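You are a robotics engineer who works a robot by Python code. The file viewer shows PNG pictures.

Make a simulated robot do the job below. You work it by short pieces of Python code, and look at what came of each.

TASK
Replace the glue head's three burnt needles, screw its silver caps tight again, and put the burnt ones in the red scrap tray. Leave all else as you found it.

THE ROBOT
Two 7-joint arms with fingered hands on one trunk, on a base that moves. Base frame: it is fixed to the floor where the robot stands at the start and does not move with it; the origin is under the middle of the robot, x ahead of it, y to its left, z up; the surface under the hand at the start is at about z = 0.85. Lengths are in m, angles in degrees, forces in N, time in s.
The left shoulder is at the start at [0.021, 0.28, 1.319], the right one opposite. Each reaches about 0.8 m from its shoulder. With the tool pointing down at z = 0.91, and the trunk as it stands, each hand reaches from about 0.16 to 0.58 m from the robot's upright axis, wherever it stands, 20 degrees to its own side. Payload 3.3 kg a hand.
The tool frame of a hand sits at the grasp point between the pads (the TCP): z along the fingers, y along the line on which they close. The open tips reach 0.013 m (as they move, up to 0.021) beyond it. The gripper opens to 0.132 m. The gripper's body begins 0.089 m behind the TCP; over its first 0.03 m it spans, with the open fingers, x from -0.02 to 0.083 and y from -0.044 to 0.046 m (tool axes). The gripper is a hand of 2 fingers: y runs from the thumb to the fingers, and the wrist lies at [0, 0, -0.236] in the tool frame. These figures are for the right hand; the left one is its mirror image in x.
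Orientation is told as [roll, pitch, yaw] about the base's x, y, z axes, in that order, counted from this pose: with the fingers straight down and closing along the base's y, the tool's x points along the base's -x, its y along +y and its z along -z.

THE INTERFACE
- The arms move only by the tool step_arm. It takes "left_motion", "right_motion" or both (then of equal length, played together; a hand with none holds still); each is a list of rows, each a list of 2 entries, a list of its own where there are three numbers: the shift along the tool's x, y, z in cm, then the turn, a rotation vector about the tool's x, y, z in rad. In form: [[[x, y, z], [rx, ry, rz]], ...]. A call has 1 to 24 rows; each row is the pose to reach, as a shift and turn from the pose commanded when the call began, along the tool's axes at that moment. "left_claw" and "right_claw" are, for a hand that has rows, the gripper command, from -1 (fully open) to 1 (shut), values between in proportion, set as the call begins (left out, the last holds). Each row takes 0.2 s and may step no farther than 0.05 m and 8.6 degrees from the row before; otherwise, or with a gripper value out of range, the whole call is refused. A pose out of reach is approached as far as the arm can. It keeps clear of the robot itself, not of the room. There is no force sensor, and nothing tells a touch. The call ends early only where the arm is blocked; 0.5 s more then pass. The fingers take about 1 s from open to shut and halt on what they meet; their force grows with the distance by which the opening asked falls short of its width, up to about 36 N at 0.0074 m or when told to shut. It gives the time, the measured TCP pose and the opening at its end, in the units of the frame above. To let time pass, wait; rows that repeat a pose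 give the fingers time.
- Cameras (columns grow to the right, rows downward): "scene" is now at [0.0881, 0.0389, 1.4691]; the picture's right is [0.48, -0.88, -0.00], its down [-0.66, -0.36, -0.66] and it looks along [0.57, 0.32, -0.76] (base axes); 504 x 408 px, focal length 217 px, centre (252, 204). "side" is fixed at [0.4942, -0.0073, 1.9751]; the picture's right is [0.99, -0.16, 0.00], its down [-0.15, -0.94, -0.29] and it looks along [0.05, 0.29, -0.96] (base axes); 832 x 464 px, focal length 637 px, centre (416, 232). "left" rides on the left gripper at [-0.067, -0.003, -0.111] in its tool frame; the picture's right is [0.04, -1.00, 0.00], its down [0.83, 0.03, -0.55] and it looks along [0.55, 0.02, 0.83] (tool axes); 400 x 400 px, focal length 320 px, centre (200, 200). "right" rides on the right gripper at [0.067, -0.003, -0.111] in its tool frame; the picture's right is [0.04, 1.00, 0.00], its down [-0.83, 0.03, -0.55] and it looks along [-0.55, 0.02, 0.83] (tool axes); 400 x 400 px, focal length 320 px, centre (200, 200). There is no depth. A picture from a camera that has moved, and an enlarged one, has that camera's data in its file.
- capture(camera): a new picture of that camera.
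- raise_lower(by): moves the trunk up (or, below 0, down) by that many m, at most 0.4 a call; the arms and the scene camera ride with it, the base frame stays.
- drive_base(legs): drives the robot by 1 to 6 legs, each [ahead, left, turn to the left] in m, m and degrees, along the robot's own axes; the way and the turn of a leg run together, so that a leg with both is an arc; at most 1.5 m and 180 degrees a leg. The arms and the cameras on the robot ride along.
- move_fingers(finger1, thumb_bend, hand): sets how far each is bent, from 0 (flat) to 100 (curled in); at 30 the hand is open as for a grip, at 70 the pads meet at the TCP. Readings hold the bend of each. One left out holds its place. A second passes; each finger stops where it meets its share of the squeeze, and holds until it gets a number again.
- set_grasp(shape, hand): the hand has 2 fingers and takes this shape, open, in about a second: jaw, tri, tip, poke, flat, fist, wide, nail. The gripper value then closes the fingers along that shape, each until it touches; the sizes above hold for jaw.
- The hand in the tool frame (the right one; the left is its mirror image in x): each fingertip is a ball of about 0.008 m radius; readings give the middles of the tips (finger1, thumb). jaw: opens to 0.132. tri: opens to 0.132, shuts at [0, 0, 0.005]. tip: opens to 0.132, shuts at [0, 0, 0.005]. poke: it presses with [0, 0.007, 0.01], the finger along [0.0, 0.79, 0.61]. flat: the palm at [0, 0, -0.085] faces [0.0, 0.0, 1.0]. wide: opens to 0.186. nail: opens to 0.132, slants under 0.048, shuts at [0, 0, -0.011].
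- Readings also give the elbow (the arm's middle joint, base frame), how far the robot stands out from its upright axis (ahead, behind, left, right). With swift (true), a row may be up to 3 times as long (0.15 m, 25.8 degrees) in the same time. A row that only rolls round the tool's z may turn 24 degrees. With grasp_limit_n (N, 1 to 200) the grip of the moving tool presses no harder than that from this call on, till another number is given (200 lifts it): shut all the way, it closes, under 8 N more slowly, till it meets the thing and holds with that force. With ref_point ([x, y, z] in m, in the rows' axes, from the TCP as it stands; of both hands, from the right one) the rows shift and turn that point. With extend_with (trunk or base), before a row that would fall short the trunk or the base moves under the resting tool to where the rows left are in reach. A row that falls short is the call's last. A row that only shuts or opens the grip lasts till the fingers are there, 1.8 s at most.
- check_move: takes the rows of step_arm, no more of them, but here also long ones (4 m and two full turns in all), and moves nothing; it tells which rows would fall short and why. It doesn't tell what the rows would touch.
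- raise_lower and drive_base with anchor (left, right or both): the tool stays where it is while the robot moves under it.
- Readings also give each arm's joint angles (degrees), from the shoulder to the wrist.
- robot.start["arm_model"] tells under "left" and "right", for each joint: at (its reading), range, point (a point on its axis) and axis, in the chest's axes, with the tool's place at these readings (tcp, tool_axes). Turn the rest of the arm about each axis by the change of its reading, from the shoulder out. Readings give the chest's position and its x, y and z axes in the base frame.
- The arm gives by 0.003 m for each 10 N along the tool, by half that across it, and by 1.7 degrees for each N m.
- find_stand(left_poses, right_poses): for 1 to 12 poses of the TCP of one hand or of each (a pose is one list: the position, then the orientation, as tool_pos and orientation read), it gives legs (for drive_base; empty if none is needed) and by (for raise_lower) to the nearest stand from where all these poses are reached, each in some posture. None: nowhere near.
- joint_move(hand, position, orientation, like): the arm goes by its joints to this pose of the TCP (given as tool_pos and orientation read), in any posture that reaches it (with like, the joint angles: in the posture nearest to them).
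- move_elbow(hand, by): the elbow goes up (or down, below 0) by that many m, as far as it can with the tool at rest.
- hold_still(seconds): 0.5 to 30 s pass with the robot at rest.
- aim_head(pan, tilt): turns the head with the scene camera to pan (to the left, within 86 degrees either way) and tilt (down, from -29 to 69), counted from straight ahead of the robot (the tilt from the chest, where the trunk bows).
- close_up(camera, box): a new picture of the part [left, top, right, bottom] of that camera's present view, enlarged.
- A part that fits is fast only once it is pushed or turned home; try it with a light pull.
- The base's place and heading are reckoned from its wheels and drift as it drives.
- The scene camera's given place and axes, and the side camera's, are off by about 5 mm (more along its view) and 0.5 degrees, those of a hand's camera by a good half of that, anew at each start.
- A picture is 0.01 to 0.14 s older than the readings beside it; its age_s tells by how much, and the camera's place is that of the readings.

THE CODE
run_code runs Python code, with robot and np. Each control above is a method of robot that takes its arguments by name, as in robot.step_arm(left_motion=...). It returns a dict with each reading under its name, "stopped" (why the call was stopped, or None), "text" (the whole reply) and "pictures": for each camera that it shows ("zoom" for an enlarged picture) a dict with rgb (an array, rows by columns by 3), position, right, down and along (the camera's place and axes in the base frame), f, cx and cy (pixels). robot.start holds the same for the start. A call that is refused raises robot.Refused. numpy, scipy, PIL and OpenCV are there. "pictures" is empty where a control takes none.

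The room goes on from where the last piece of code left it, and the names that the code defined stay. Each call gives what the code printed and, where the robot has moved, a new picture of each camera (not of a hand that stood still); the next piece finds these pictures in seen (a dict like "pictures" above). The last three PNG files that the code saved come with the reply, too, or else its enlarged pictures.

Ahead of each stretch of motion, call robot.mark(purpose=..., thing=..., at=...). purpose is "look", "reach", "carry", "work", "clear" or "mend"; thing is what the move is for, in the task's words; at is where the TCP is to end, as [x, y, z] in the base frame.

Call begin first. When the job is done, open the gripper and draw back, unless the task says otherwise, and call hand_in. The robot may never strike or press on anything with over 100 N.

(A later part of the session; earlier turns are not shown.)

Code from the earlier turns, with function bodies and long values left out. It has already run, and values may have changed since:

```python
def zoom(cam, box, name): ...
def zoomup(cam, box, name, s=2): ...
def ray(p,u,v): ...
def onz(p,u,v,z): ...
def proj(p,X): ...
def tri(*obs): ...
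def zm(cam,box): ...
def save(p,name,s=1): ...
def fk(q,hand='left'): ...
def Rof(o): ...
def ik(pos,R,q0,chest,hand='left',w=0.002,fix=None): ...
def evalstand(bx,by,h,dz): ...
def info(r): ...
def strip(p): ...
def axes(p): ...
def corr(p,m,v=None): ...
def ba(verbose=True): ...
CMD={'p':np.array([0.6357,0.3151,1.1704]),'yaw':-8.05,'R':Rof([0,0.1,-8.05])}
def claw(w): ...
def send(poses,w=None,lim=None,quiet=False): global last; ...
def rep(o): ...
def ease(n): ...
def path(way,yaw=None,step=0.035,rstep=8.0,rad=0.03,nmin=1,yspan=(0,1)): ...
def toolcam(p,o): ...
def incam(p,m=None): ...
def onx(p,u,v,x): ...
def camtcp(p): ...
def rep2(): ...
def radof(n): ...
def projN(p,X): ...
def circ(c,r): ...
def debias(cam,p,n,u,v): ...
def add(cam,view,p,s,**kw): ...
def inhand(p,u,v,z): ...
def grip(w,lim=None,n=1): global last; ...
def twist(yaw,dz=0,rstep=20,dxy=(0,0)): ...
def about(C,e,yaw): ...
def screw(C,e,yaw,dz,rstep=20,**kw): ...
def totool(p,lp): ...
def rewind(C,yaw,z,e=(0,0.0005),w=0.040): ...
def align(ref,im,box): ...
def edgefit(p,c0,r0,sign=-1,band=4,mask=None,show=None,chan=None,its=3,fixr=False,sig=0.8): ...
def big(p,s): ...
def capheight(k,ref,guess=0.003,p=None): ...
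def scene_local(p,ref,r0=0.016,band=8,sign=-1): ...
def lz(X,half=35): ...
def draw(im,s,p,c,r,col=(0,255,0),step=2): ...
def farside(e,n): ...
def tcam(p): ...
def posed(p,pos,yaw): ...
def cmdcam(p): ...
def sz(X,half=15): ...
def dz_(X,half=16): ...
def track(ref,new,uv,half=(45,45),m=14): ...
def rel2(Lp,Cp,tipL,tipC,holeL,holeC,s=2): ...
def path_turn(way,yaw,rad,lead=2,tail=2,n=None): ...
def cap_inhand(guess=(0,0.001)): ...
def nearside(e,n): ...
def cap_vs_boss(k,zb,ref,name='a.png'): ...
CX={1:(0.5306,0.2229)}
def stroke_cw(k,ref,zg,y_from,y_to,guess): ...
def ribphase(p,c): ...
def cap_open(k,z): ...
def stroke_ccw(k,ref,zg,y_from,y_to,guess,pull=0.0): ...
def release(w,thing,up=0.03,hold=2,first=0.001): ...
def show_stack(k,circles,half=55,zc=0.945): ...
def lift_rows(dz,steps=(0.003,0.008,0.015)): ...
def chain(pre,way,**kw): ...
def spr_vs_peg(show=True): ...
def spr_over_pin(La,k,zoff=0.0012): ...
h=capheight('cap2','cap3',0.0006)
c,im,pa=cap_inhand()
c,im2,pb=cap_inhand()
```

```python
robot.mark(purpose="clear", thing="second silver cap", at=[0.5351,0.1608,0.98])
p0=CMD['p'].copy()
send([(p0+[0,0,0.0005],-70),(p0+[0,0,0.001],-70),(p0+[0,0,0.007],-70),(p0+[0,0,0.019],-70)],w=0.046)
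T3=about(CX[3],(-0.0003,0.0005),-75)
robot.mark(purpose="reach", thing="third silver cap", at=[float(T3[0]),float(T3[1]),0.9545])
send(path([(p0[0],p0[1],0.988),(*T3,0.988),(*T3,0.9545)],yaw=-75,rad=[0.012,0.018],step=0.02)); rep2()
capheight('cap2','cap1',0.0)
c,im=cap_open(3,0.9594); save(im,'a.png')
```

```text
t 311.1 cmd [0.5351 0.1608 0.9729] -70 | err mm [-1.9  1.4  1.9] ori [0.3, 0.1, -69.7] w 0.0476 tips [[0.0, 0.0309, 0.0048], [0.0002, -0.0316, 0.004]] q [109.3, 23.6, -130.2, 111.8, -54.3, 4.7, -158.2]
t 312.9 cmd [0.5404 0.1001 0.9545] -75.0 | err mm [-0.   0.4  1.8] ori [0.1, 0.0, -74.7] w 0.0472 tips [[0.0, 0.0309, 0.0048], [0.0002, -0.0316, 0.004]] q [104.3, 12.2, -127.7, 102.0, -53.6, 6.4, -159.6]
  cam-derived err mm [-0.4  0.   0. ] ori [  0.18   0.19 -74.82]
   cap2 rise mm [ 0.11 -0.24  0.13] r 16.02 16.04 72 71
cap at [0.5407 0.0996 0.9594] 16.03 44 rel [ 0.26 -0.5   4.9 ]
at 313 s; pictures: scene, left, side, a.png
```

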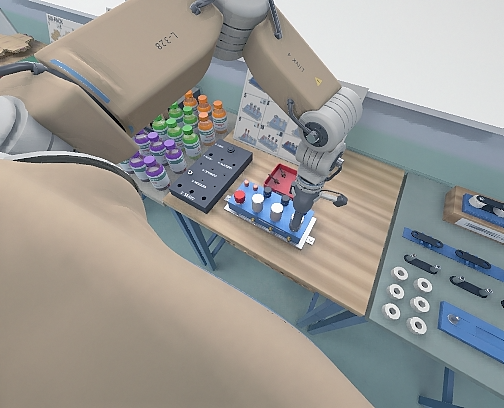

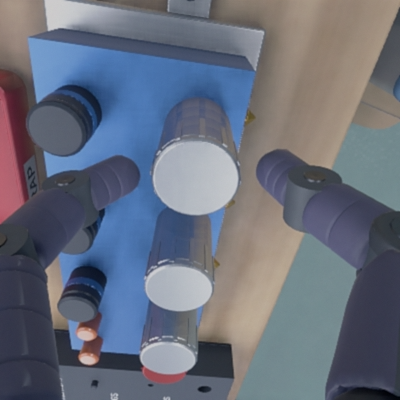

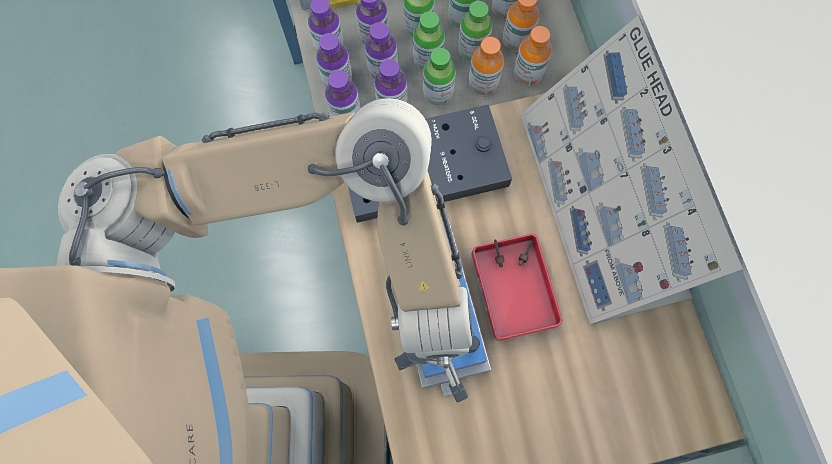

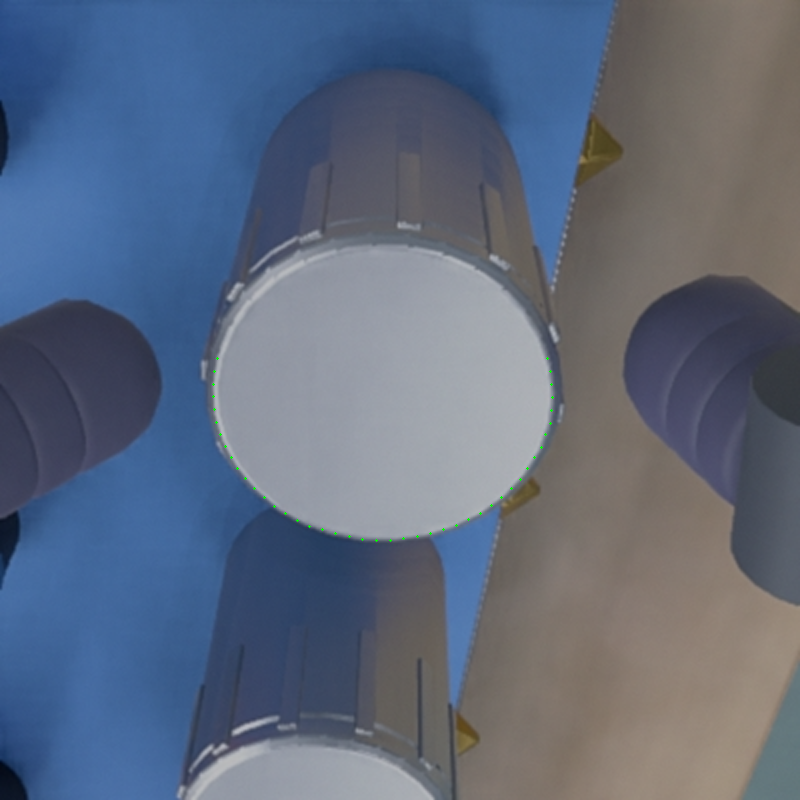

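```python
robot.mark(purpose="work", thing="unscrew the third silver cap", at=[0.541,0.0999,0.9563])
grip(0,lim=200)
c,im,pa=cap_inhand()
screw(CX[3],(0.0,0.0007),252,0.0018,rstep=23); rep2()
c,im2,pb=cap_inhand()
capheight('cap3','cap2',0.0018)
save(np.hstack([pa['rgb'],pb['rgb']]),'a.png',1.5)
```

```text
t 314.2 cmd [0.5404 0.1001 0.9545] -75.0 | err mm [0.5 0.6 1.5] ori [0.2, -0.1, -74.8] w 0.0294 tips [[-0.0002, 0.021, 0.0055], [-0.0009, -0.021, 0.0035]] q [104.3, 12.3, -127.8, 102.0, -53.5, 6.3, -159.6]
  cap in hand [-1.3  -0.41 -6.  ] r 15.8 43 by radius [-0.53 -0.36 -4.68]
t 318.5 cmd [0.5403 0.1001 0.9563] 252.0 | err mm [-0.4  1.   1.6] ori [0.4, 0.1, -107.6] w 0.0297 tips [[-0.0004, 0.0227, 0.0059], [0.0003, -0.0199, 0.0031]] q [91.9, 18.6, -106.8, 99.6, -73.6, -1.7, 160.8]
  cam-derived err mm [-0.4  0.9  1.1] ori [   0.36    0.13 -107.74]
  cap in hand [-1.07  0.26 -6.  ] r 15.9 39 by radius [-0.67  0.29 -5.32]
   cap3 rise mm [ 0.09 -0.38  1.85] r 15.96 15.99 52 71
at 318 s; pictures: scene, left, side, a.png
```

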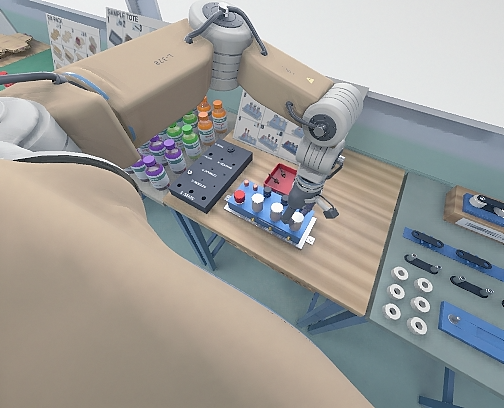

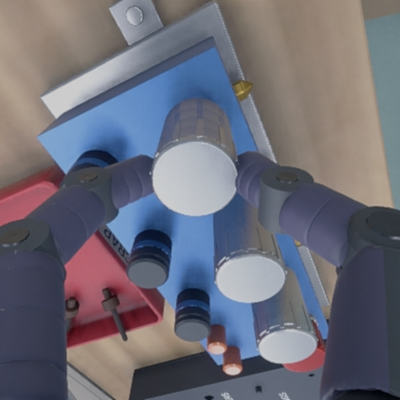

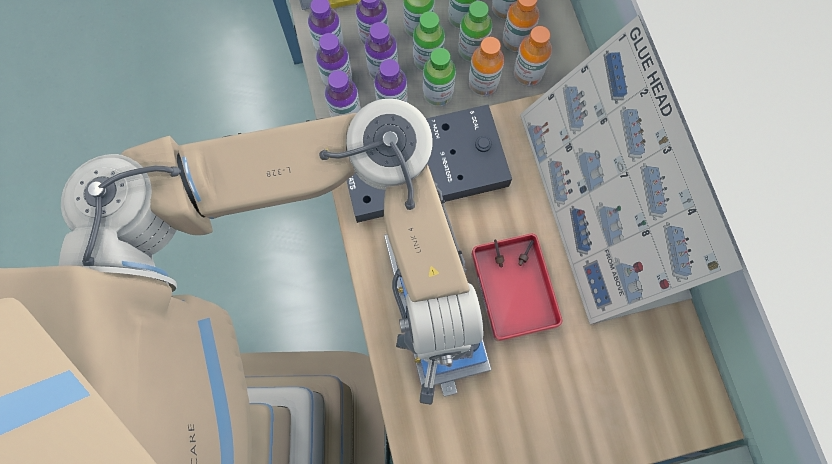

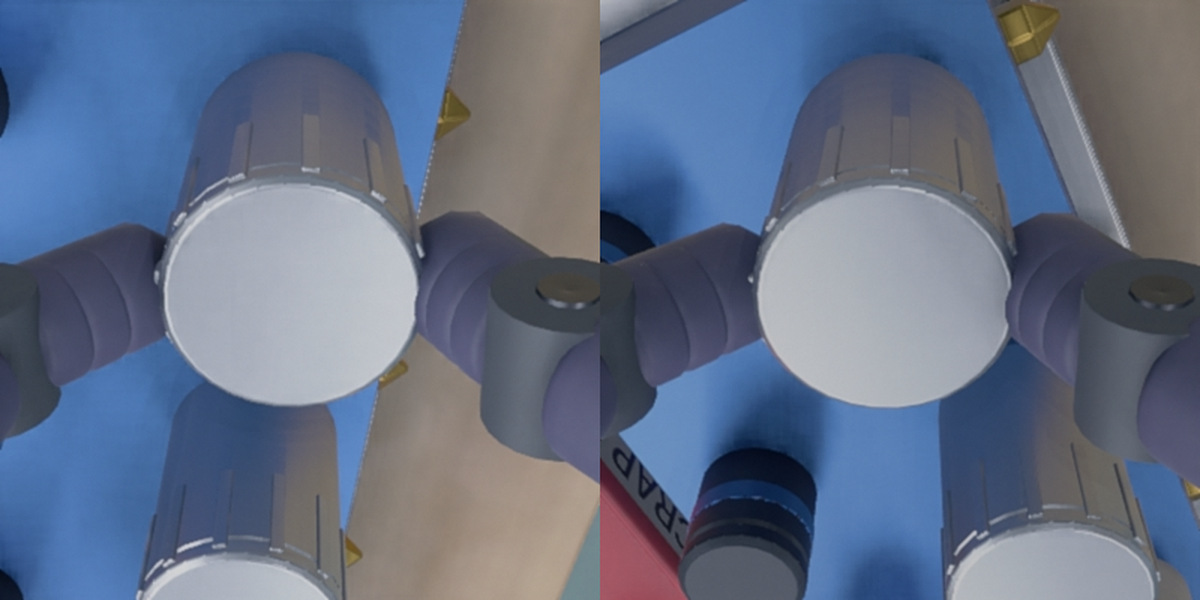

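```python
h,pa,pb=stroke_ccw(3,'cap2',0.9560,-77,253,0.0037)
assert 0.003<h<0.0044
h,pa,pb=stroke_ccw(3,'cap2',0.9577,-77,253,0.0055)
save(np.hstack([pa['rgb'],pb['rgb']]),'a.png',1.5)
```

```text
t 323.8 cmd [0.5404 0.1001 0.956 ] -77.0 | err mm [-0.6 -0.7  1.5] ori [0.2, 0.1, -76.9] w 0.0397 tips [[-0.0004, 0.028, 0.0053], [-0.0002, -0.028, 0.0049]] q [107.0, 10.0, -132.2, 102.5, -48.9, 8.1, -159.6]
t 325.3 cmd [0.5404 0.1001 0.956 ] -77.0 | err mm [-0.1 -0.7  1. ] ori [0.2, 0.1, -76.7] w 0.0289 tips [[-0.0001, 0.021, 0.0035], [0.0001, -0.0213, 0.0036]] q [107.0, 10.1, -132.2, 102.6, -48.8, 7.9, -159.5]
  cap in hand [-0.08  0.18 -6.  ] r 15.78 41 by radius [ 0.79  0.24 -4.54]
t 329.4 cmd [0.5405 0.1008 0.9578] 253.0 | err mm [ 0.2 -0.2  0.9] ori [0.1, 0.2, -106.8] w 0.0282 tips [[-0.0001, 0.021, 0.0035], [0.0002, -0.0202, 0.0035]] q [91.6, 18.6, -106.2, 99.3, -74.1, -1.7, 161.5]
  cam-derived err mm [-0.2 -1.1 -0.1] ori [   0.2     0.08 -106.78]
  cap in hand [-0.26  0.35 -6.  ] r 15.87 40 by radius [ 0.23  0.38 -5.17]
   cap3 rise mm [ 0.1  -0.41  3.91] r 15.88 15.99 49 71
t 335.2 cmd [0.5404 0.1001 0.9577] -77.0 | err mm [-0.9  0.6  1.4] ori [0.1, 0.3, -76.6] w 0.0407 tips [[0.0, 0.0279, 0.0047], [0.0003, -0.028, 0.0039]] q [106.9, 10.6, -131.3, 102.7, -49.8, 8.1, -159.7]
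t 336.3 cmd [0.5404 0.1001 0.9577] -77.0 | err mm [-0.8  0.6  0.9] ori [0.1, 0.2, -76.6] w 0.0275 tips [[-0.0002, 0.0219, 0.0049], [0.0001, -0.02, 0.0038]] q [106.9, 10.5, -131.4, 102.7, -49.8, 8.1, -159.7]
  cap in hand [-1.38  0.57 -6.  ] r 15.75 43 by radius [-0.41  0.63 -4.35]
t 340.7 cmd [0.5408 0.1015 0.9595] 253.0 | err mm [-1.3 -0.9  1. ] ori [0.2, -0.1, -106.8] w 0.0275 tips [[-0.0002, 0.0219, 0.0049], [0.0001, -0.02, 0.0038]] q [92.2, 18.8, -106.8, 99.6, -73.6, -1.2, 161.5]
  cam-derived err mm [-0.6 -0.8 -0.1] ori [   0.18   -0.07 -106.84]
  cap in hand [-1.3   0.65 -6.  ] r 15.92 39 by radius [-1.    0.67 -5.49]
   cap3 rise mm [ 0.1  -0.42  5.66] r 15.88 15.99 51 71
at 341 s; pictures: scene, left, side, a.png
```

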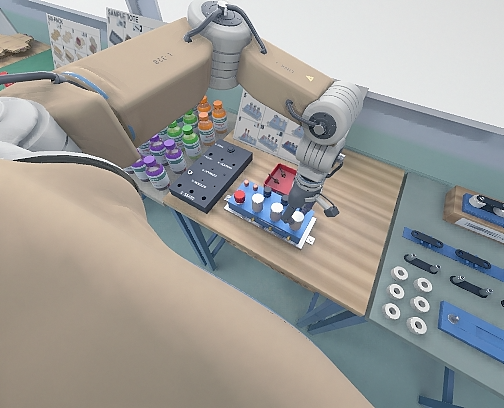

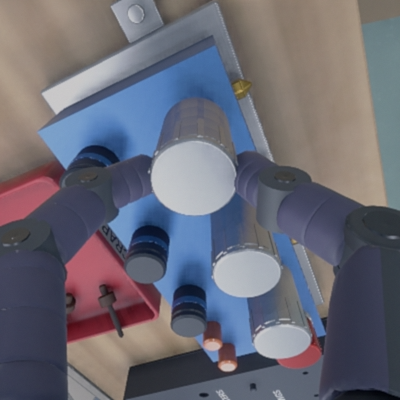

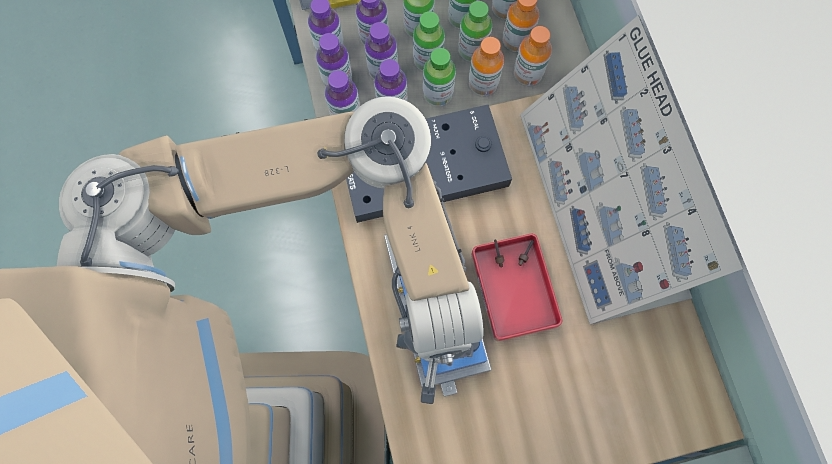

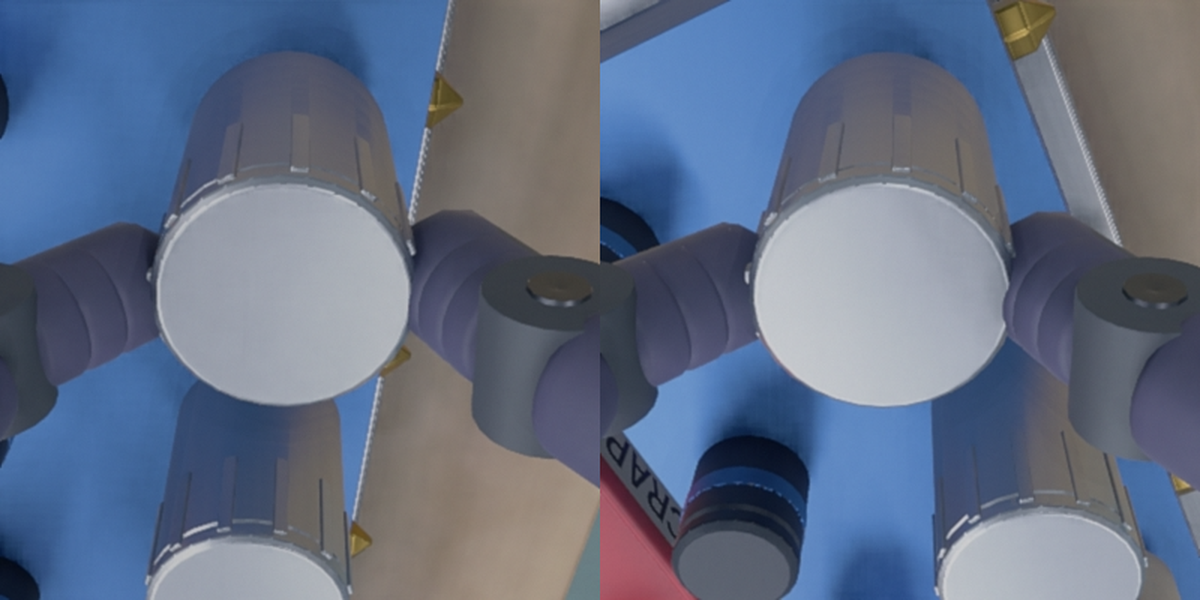

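```python
h,pa,pb=stroke_ccw(3,'cap2',0.9593,-45,95,0.009,pull=0.003)
save(np.hstack([pa['rgb'],pb['rgb']]),'a.png',1.5)
Cs=sz([*CX[3],0.94],22); save(Cs,'b.png',2)
```

```text
t 345.6 cmd [0.5404 0.0998 0.9593] -45.0 | err mm [-0.3  0.3  0.3] ori [0.3, 0.2, -44.9] w 0.0395 tips [[-0.0002, 0.0281, 0.0051], [0.0, -0.0293, 0.0043]] q [104.5, 12.4, -126.8, 102.1, -54.7, 6.8, -129.7]
t 346.7 cmd [0.5404 0.0998 0.9593] -45.0 | err mm [-0.7 -1.3  0.1] ori [0.3, 0.2, -44.6] w 0.0287 tips [[-0.0008, 0.0219, 0.004], [0.0001, -0.0204, 0.0041]] q [104.3, 12.2, -126.8, 102.0, -54.7, 6.7, -129.3]
  cap in hand [-0.22  1.34 -6.  ] r 16.02 42 by radius [-0.29  1.33 -6.12]
t 348.8 cmd [0.5418 0.0991 0.9631] 95.0 | err mm [-0.2 -1.1  1.3] ori [0.0, -0.1, 95.0] w 0.0285 tips [[-0.0008, 0.0219, 0.004], [0.0001, -0.0204, 0.0041]] q [96.5, 17.0, -112.1, 100.0, -69.1, 2.4, 5.4]
  cam-derived err mm [-1.6 -2.2  0.9] ori [ 0.18 -0.06 95.07]
  cap in hand [-0.26  1.28 -6.  ] r 16.03 41 by radius [-0.38  1.27 -6.2 ]
   cap3 rise mm [-0.05  0.22  8.13] r 16.95 16.02 26 72
at 349 s; pictures: scene, left, side, a.png, b.png
```

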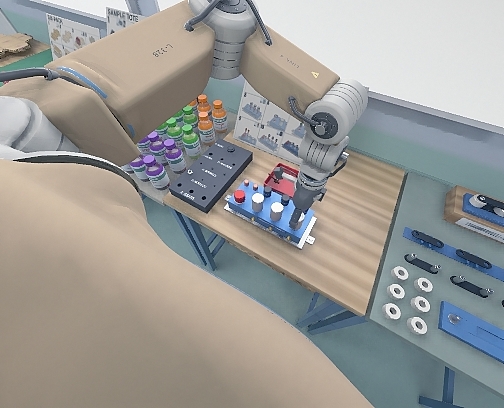

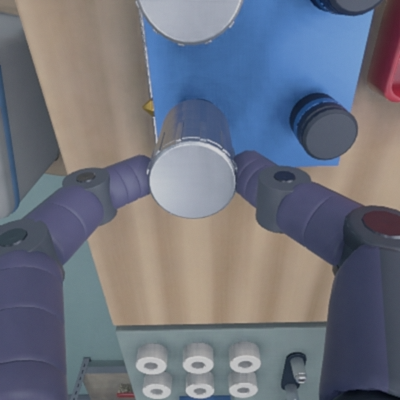

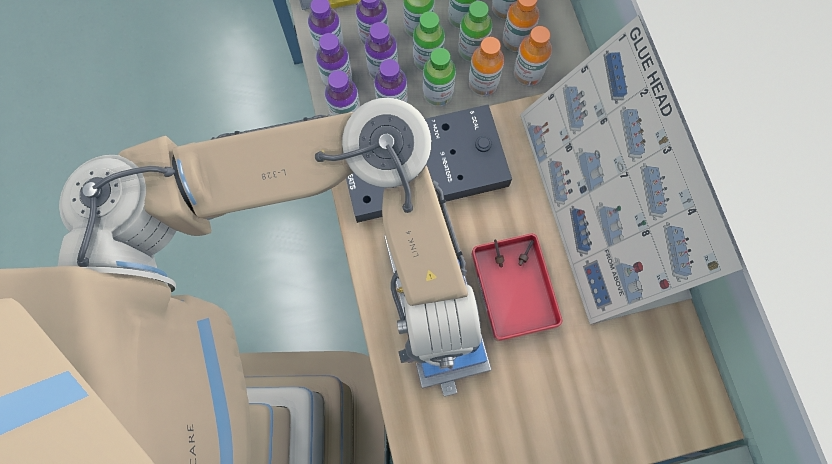

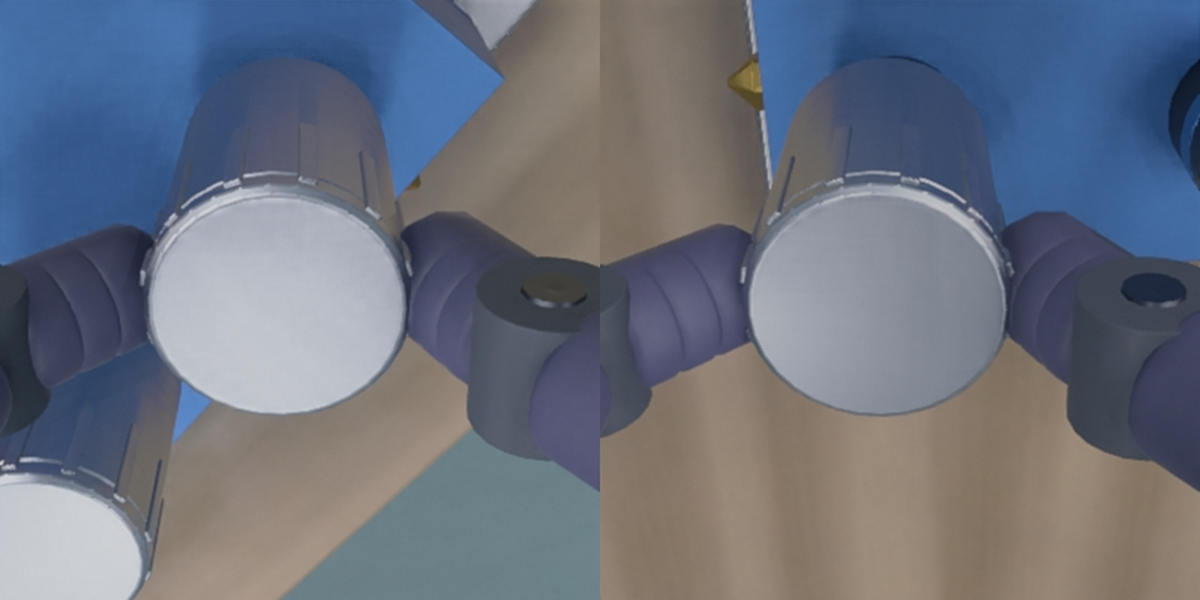

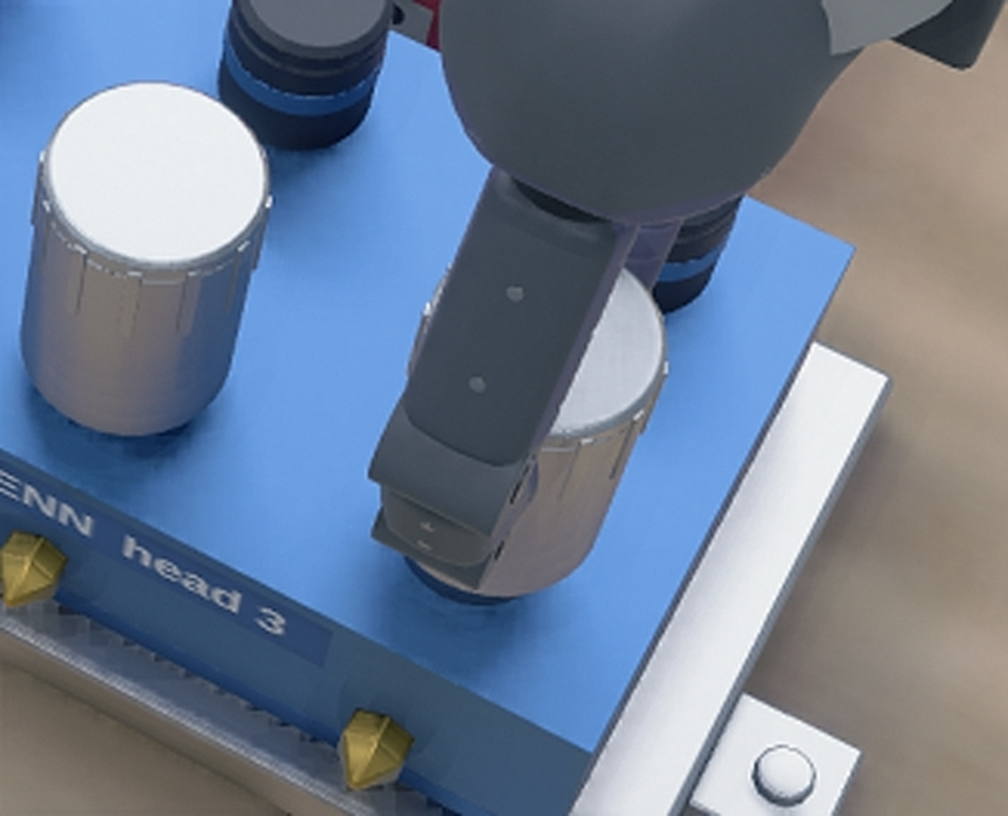

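```python
robot.mark(purpose="carry", thing="third silver cap to the table", at=[0.680,0.330,0.8948])
q=CMD['p'][:2]+[0.0005,0.0012]
pre=[((*q,0.967),95),((*q,0.974),95),((*q,0.985),95),((*q,1.0),95)]
send(chain(pre,[(*q,1.032),(0.681,0.330,1.032),(0.681,0.330,0.905)],rad=[0.02,0.05])+[((0.681,0.330,0.899),95),((0.681,0.330,0.896),95),((0.681,0.330,0.8945),95)]); rep2()
c,im,p_=cap_inhand(); save(im,'a.png')
Cs=sz([*CX[3],0.93],15); save(Cs,'b.png',2)
```

```text
t 353.5 cmd [0.681  0.33   0.8945] 95 | err mm [0.7 1.8 1.8] ori [0.2, 0.0, 94.9] w 0.0285 tips [[-0.0008, 0.0219, 0.004], [0.0001, -0.0204, 0.0041]] q [87.2, 30.4, -126.0, 50.2, -57.7, 20.7, -50.4]
  cam-derived err mm [-0.8  1.1  0.5] ori [ 0.22 -0.06 94.77]
  cap in hand [ 0.2   1.17 -6.  ] r 16.08 41 by radius [-0.11  1.14 -6.52]
at 353 s; pictures: scene, left, side, a.png, b.png
```

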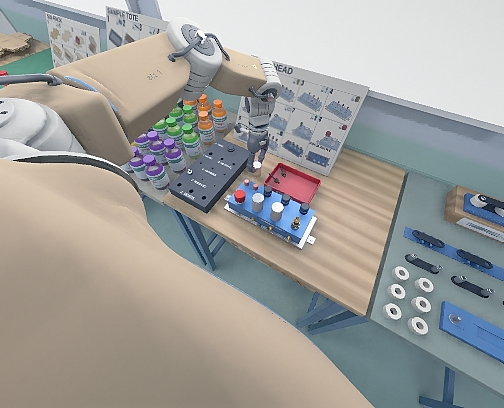

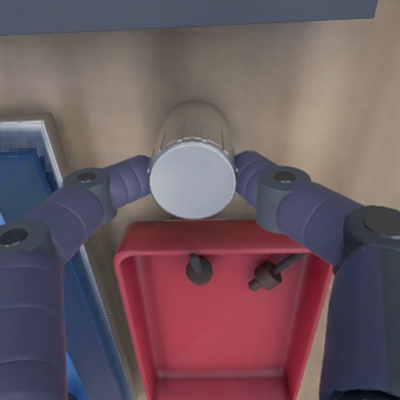

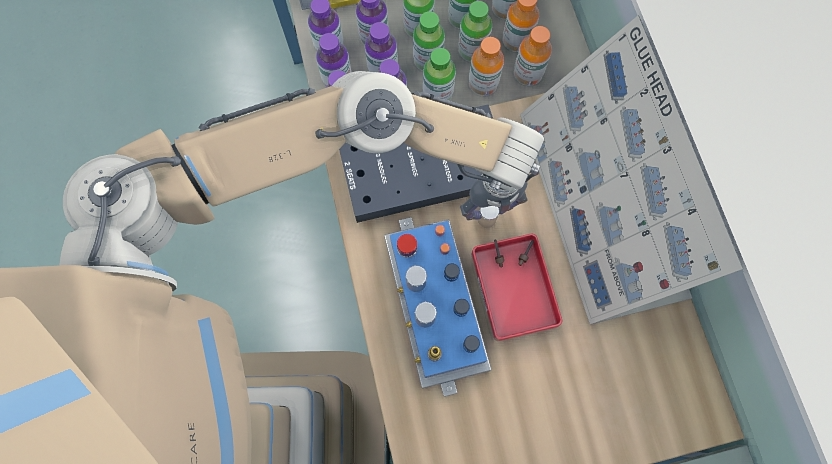

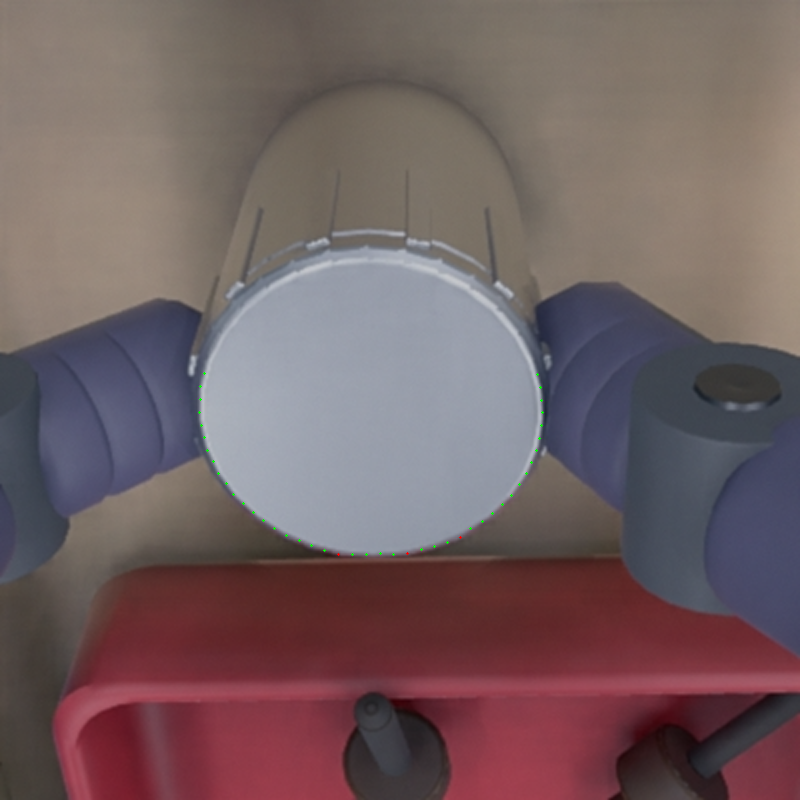

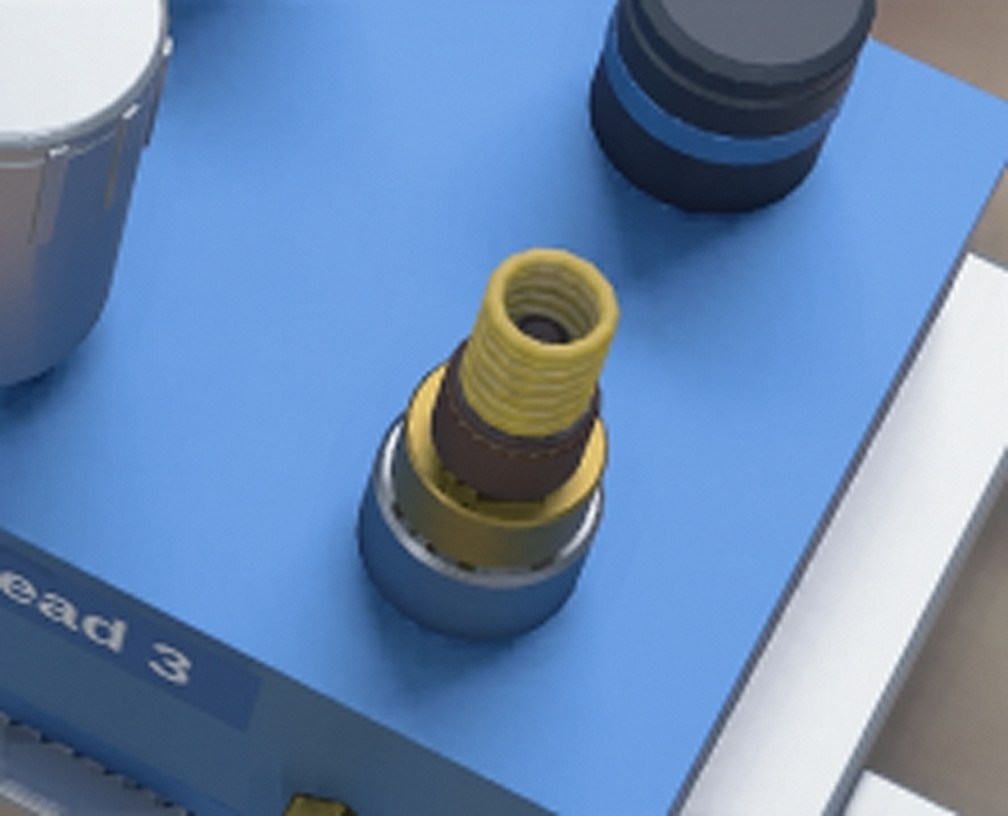

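```python
release(0.044,"third silver cap on the table",up=0.028)
robot.mark(purpose="reach", thing="third spring", at=[0.5413,0.1005,0.9525])
send(path([(0.681,0.330,0.995),(0.5413,0.1005,0.995),(0.5413,0.1005,0.9525)],rad=[0.05,0.022]),w=0.026); rep2()
La,im=show_stack(3,[(0.953,0.0063),(0.9371,0.0075),(0.9266,0.0104)],half=45); save(im,'a.png')
Cs=sz([*CX[3],0.94],15); save(Cs,'b.png',2)
```

```text
t 356.1 cmd [0.681  0.33   0.9225] 95 | err mm [ 1.  -0.3  1.2] ori [0.1, -0.1, 94.9] w 0.045 tips [[0.0002, 0.0305, 0.005], [-0.0007, -0.0315, 0.0042]] q [91.4, 32.3, -125.1, 54.7, -61.2, 19.8, -49.9]
t 359.9 cmd [0.5413 0.1005 0.9525] 95.0 | err mm [1.7 1.2 1.5] ori [0.2, -0.1, 94.9] w 0.0252 tips [[-0.0005, 0.0219, 0.0051], [0.0001, -0.0214, 0.0052]] q [96.9, 16.5, -115.6, 99.4, -65.7, 2.5, 4.8]
  cam-derived err mm [1.2 0.  1. ] ori [ 0.11 -0.04 94.88]
at 360 s; pictures: scene, left, side, a.png, b.png
```

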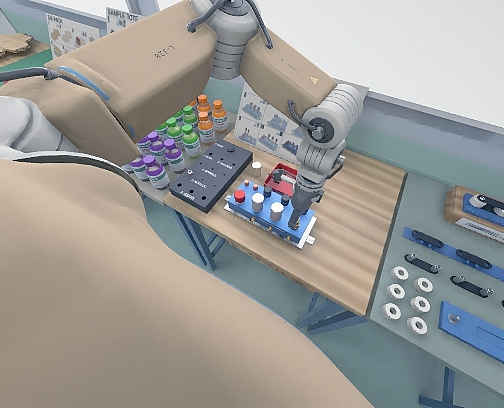

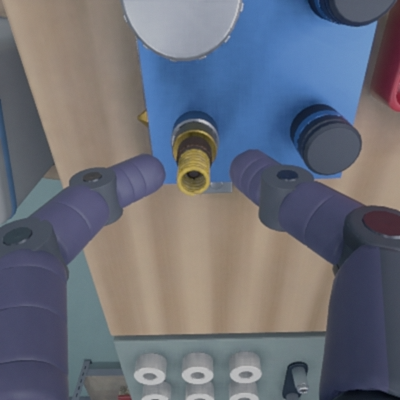

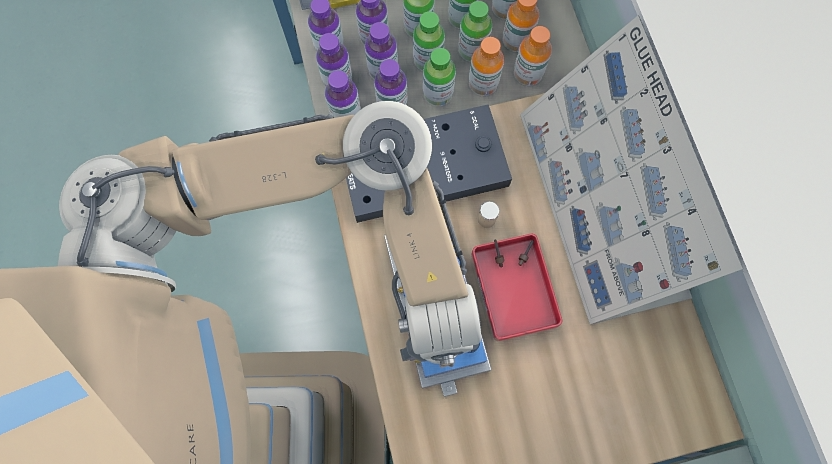

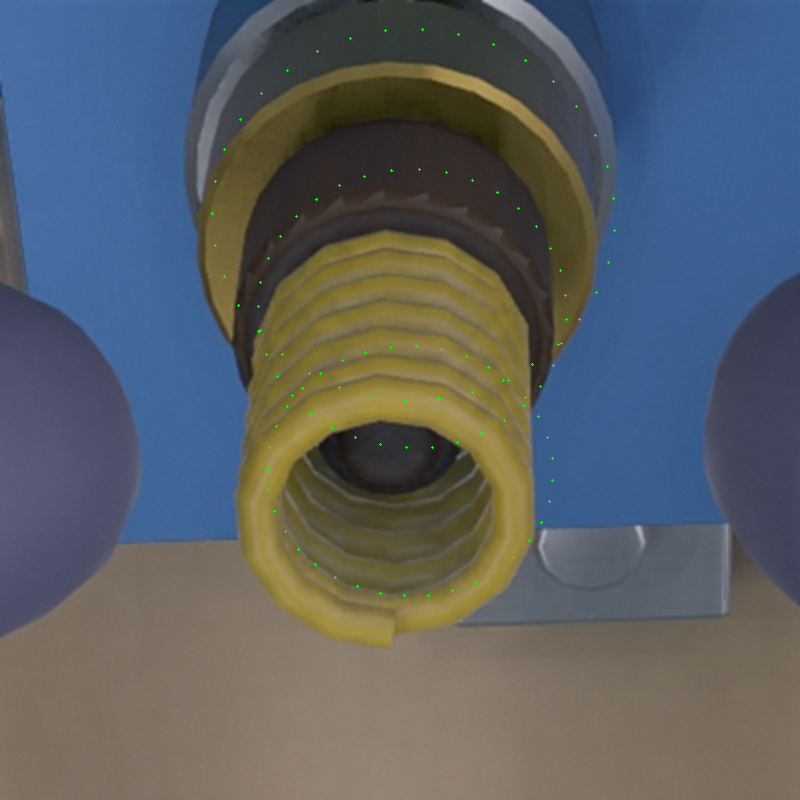

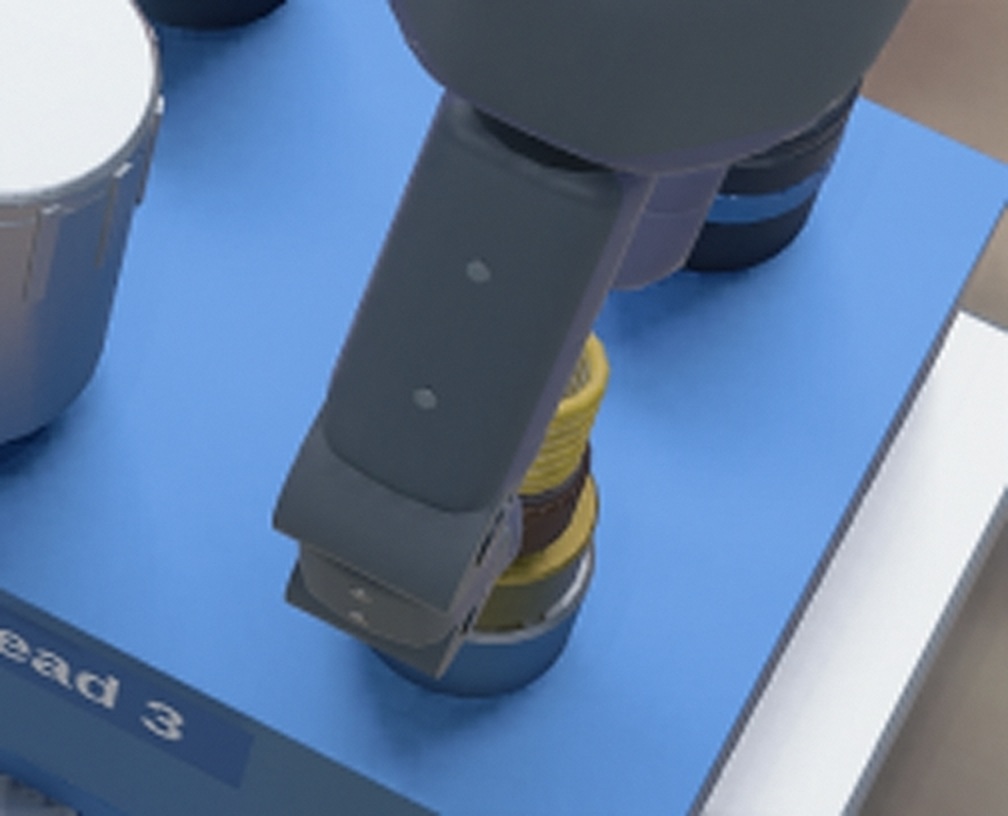

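```python
pp=np.array([0.5404,0.0989,0.9522])
send([(pp,95)]*4,w=0,lim=6); rep2()
Lg=tcam(zm('left',[155,125,245,215])); im=big(Lg,2); draw(im,2,Lg,[0,0,-0.0005],0.0063); save(im,'a.png')
```

```text
t 361.2 cmd [0.5404 0.0989 0.9522] 95 | err mm [1.1 0.3 1.9] ori [0.1, -0.1, 94.9] w 0.0107 tips [[-0.0002, 0.0131, 0.0055], [-0.0001, -0.0126, 0.0032]] q [96.8, 16.2, -115.5, 99.4, -65.7, 2.4, 5.2]
  cam-derived err mm [-1.  -1.2  1.1] ori [ 0.18 -0.15 94.88]
at 361 s; pictures: scene, left, side, a.png
```

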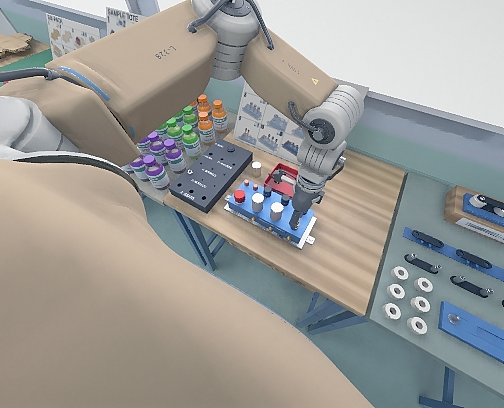

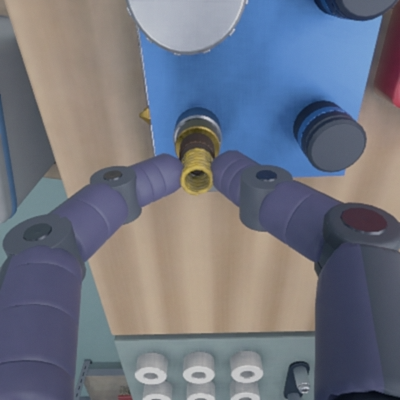

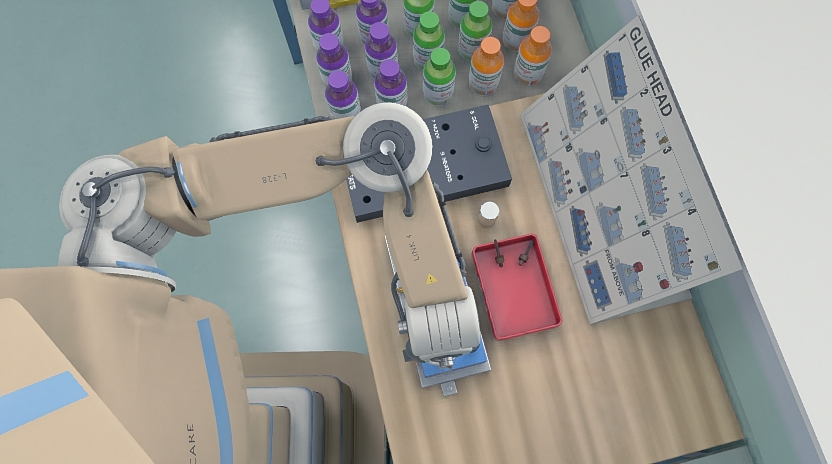

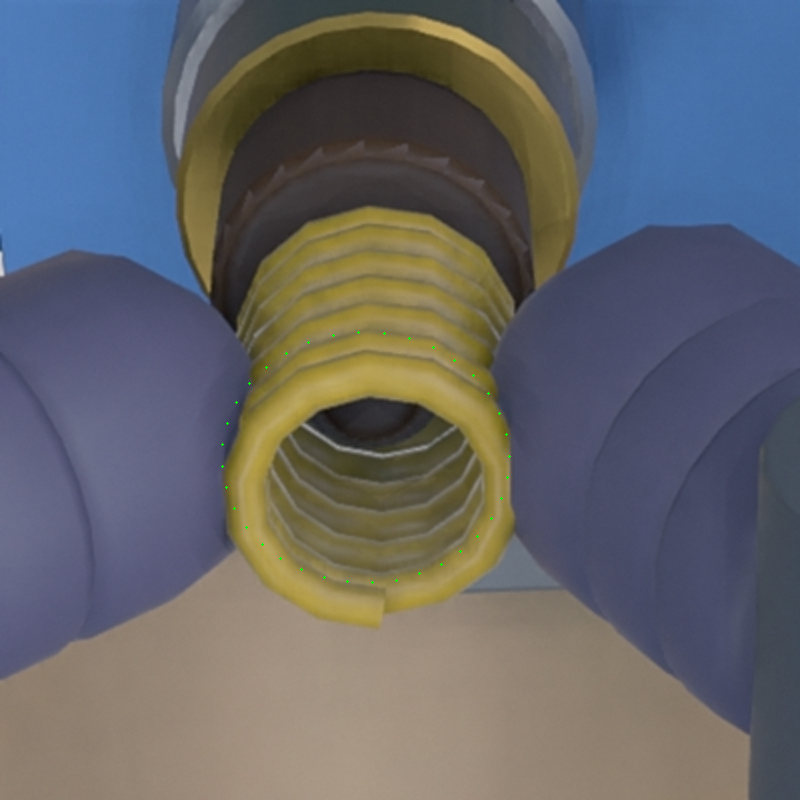

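```python
robot.mark(purpose="carry", thing="third spring to the spring peg", at=[0.5835,0.400,0.905])
send(chain(lift_rows(0.02),[(0.5404,0.0989,1.0),(0.5832,0.4002,1.0),(0.5832,0.4002,0.9138)],rad=[0.025,0.05])); rep2()
spr_vs_peg()
Lg=lz([0.5825,0.40,0.90],45); save(Lg,'c.png',2)
```

```text
t 366.0 cmd [0.5832 0.4002 0.9138] 95.0 | err mm [-0.1 -0.1  1.1] ori [0.2, 0.0, 94.9] w 0.0091 tips [[0.0001, 0.0138, 0.0051], [-0.0002, -0.013, 0.0059]] q [93.8, 57.8, -122.3, 86.5, -60.8, 3.5, -48.1]
  cam-derived err mm [-1.  -1.9  0.8] ori [ 0.19 -0.06 94.87]
spring - peg [ 0.46 -2.66 18.35] 0.01 0.93 0.92 72 [-0.1 -0.   0. ]
at 366 s; pictures: scene, left, side, a.png, b.png, c.png
```

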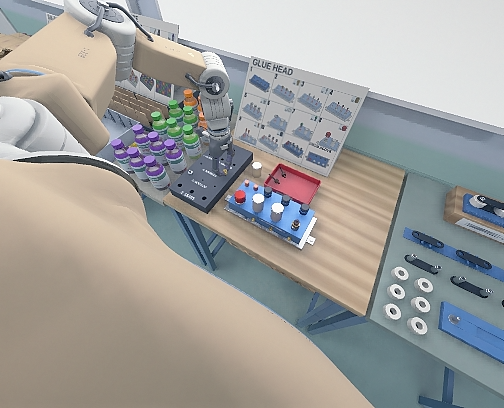

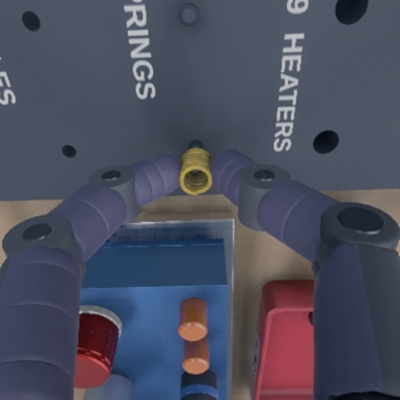

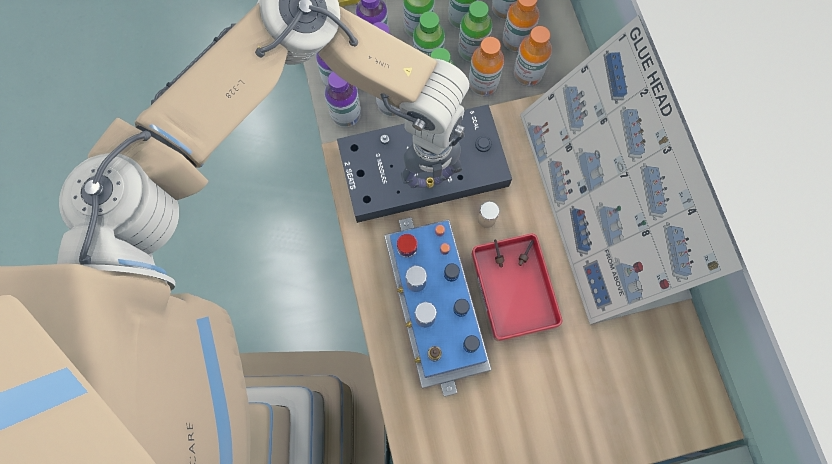

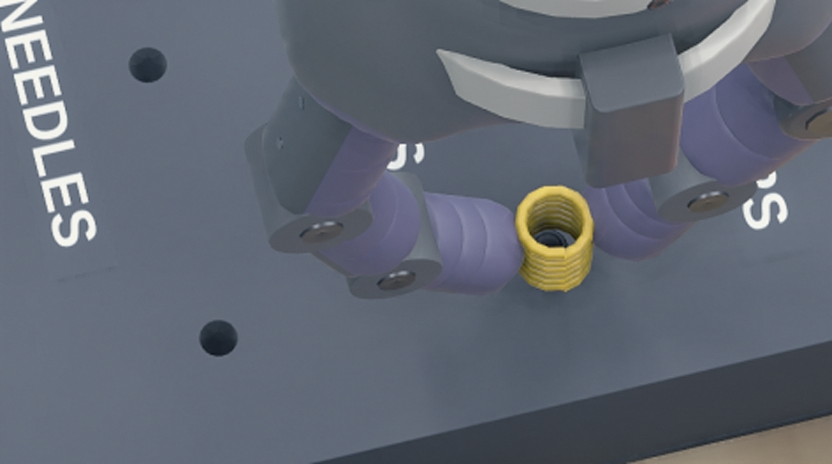

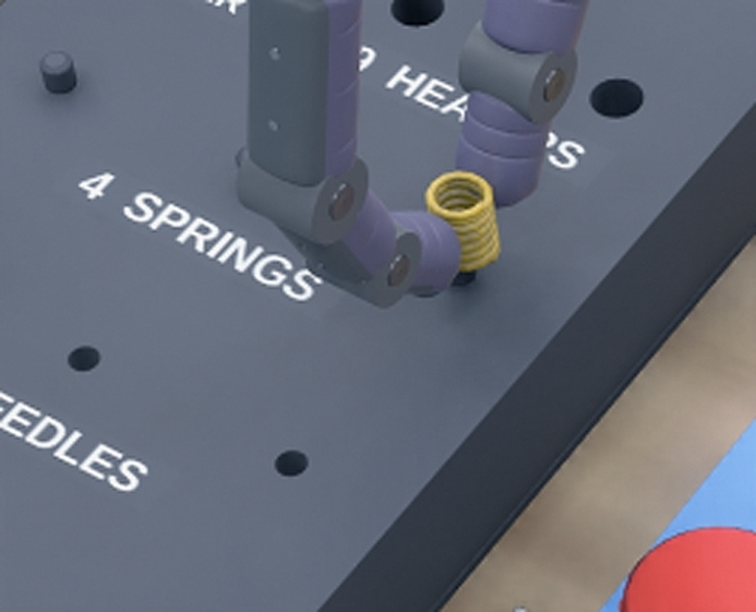

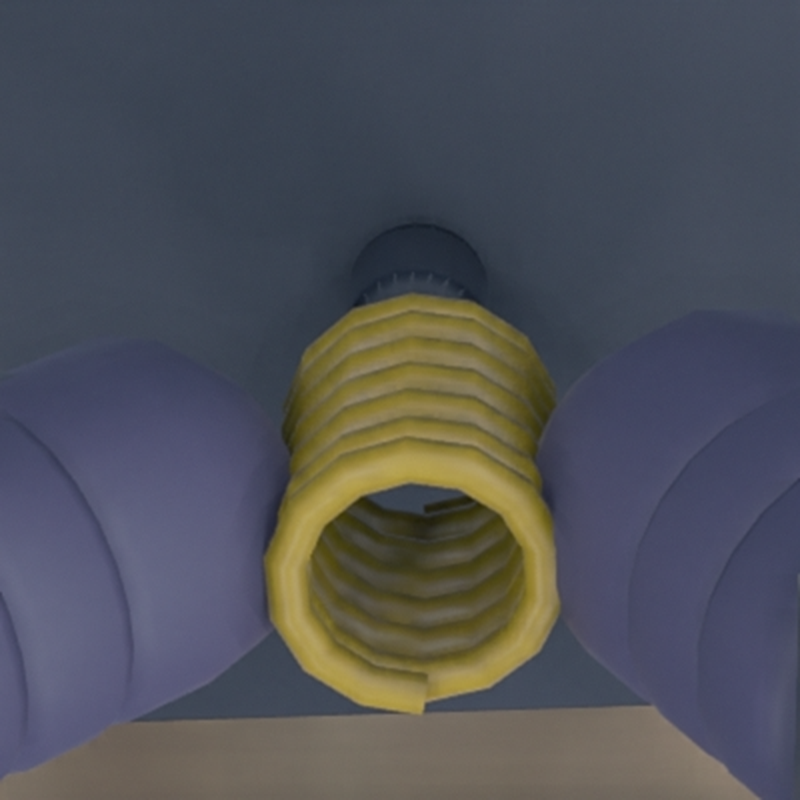

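```python
send([((0.5830,0.4020,0.9130),95)]); rep2()
d=spr_vs_peg()
if np.linalg.norm(d[:2])<0.0011:
    send(path([(0.5830,0.4020,0.9052)],step=0.004)); rep2(); d=spr_vs_peg()
```

```text
t 366.4 cmd [0.583 0.402 0.913] 95 | err mm [-0.3 -1.4  2.5] ori [0.2, 0.0, 94.9] w 0.0091 tips [[0.0001, 0.0138, 0.0051], [-0.0002, -0.013, 0.0059]] q [93.7, 58.0, -122.3, 86.4, -60.7, 3.5, -48.4]
  cam-derived err mm [-1.5 -2.   2.1] ori [ 0.29  0.05 94.84]
spring - peg [-0.24 -1.53 17.54] 0.03 0.9 0.92 72 [-0.2  0.   0. ]
at 366 s; pictures: scene, side, a.png, b.png
```

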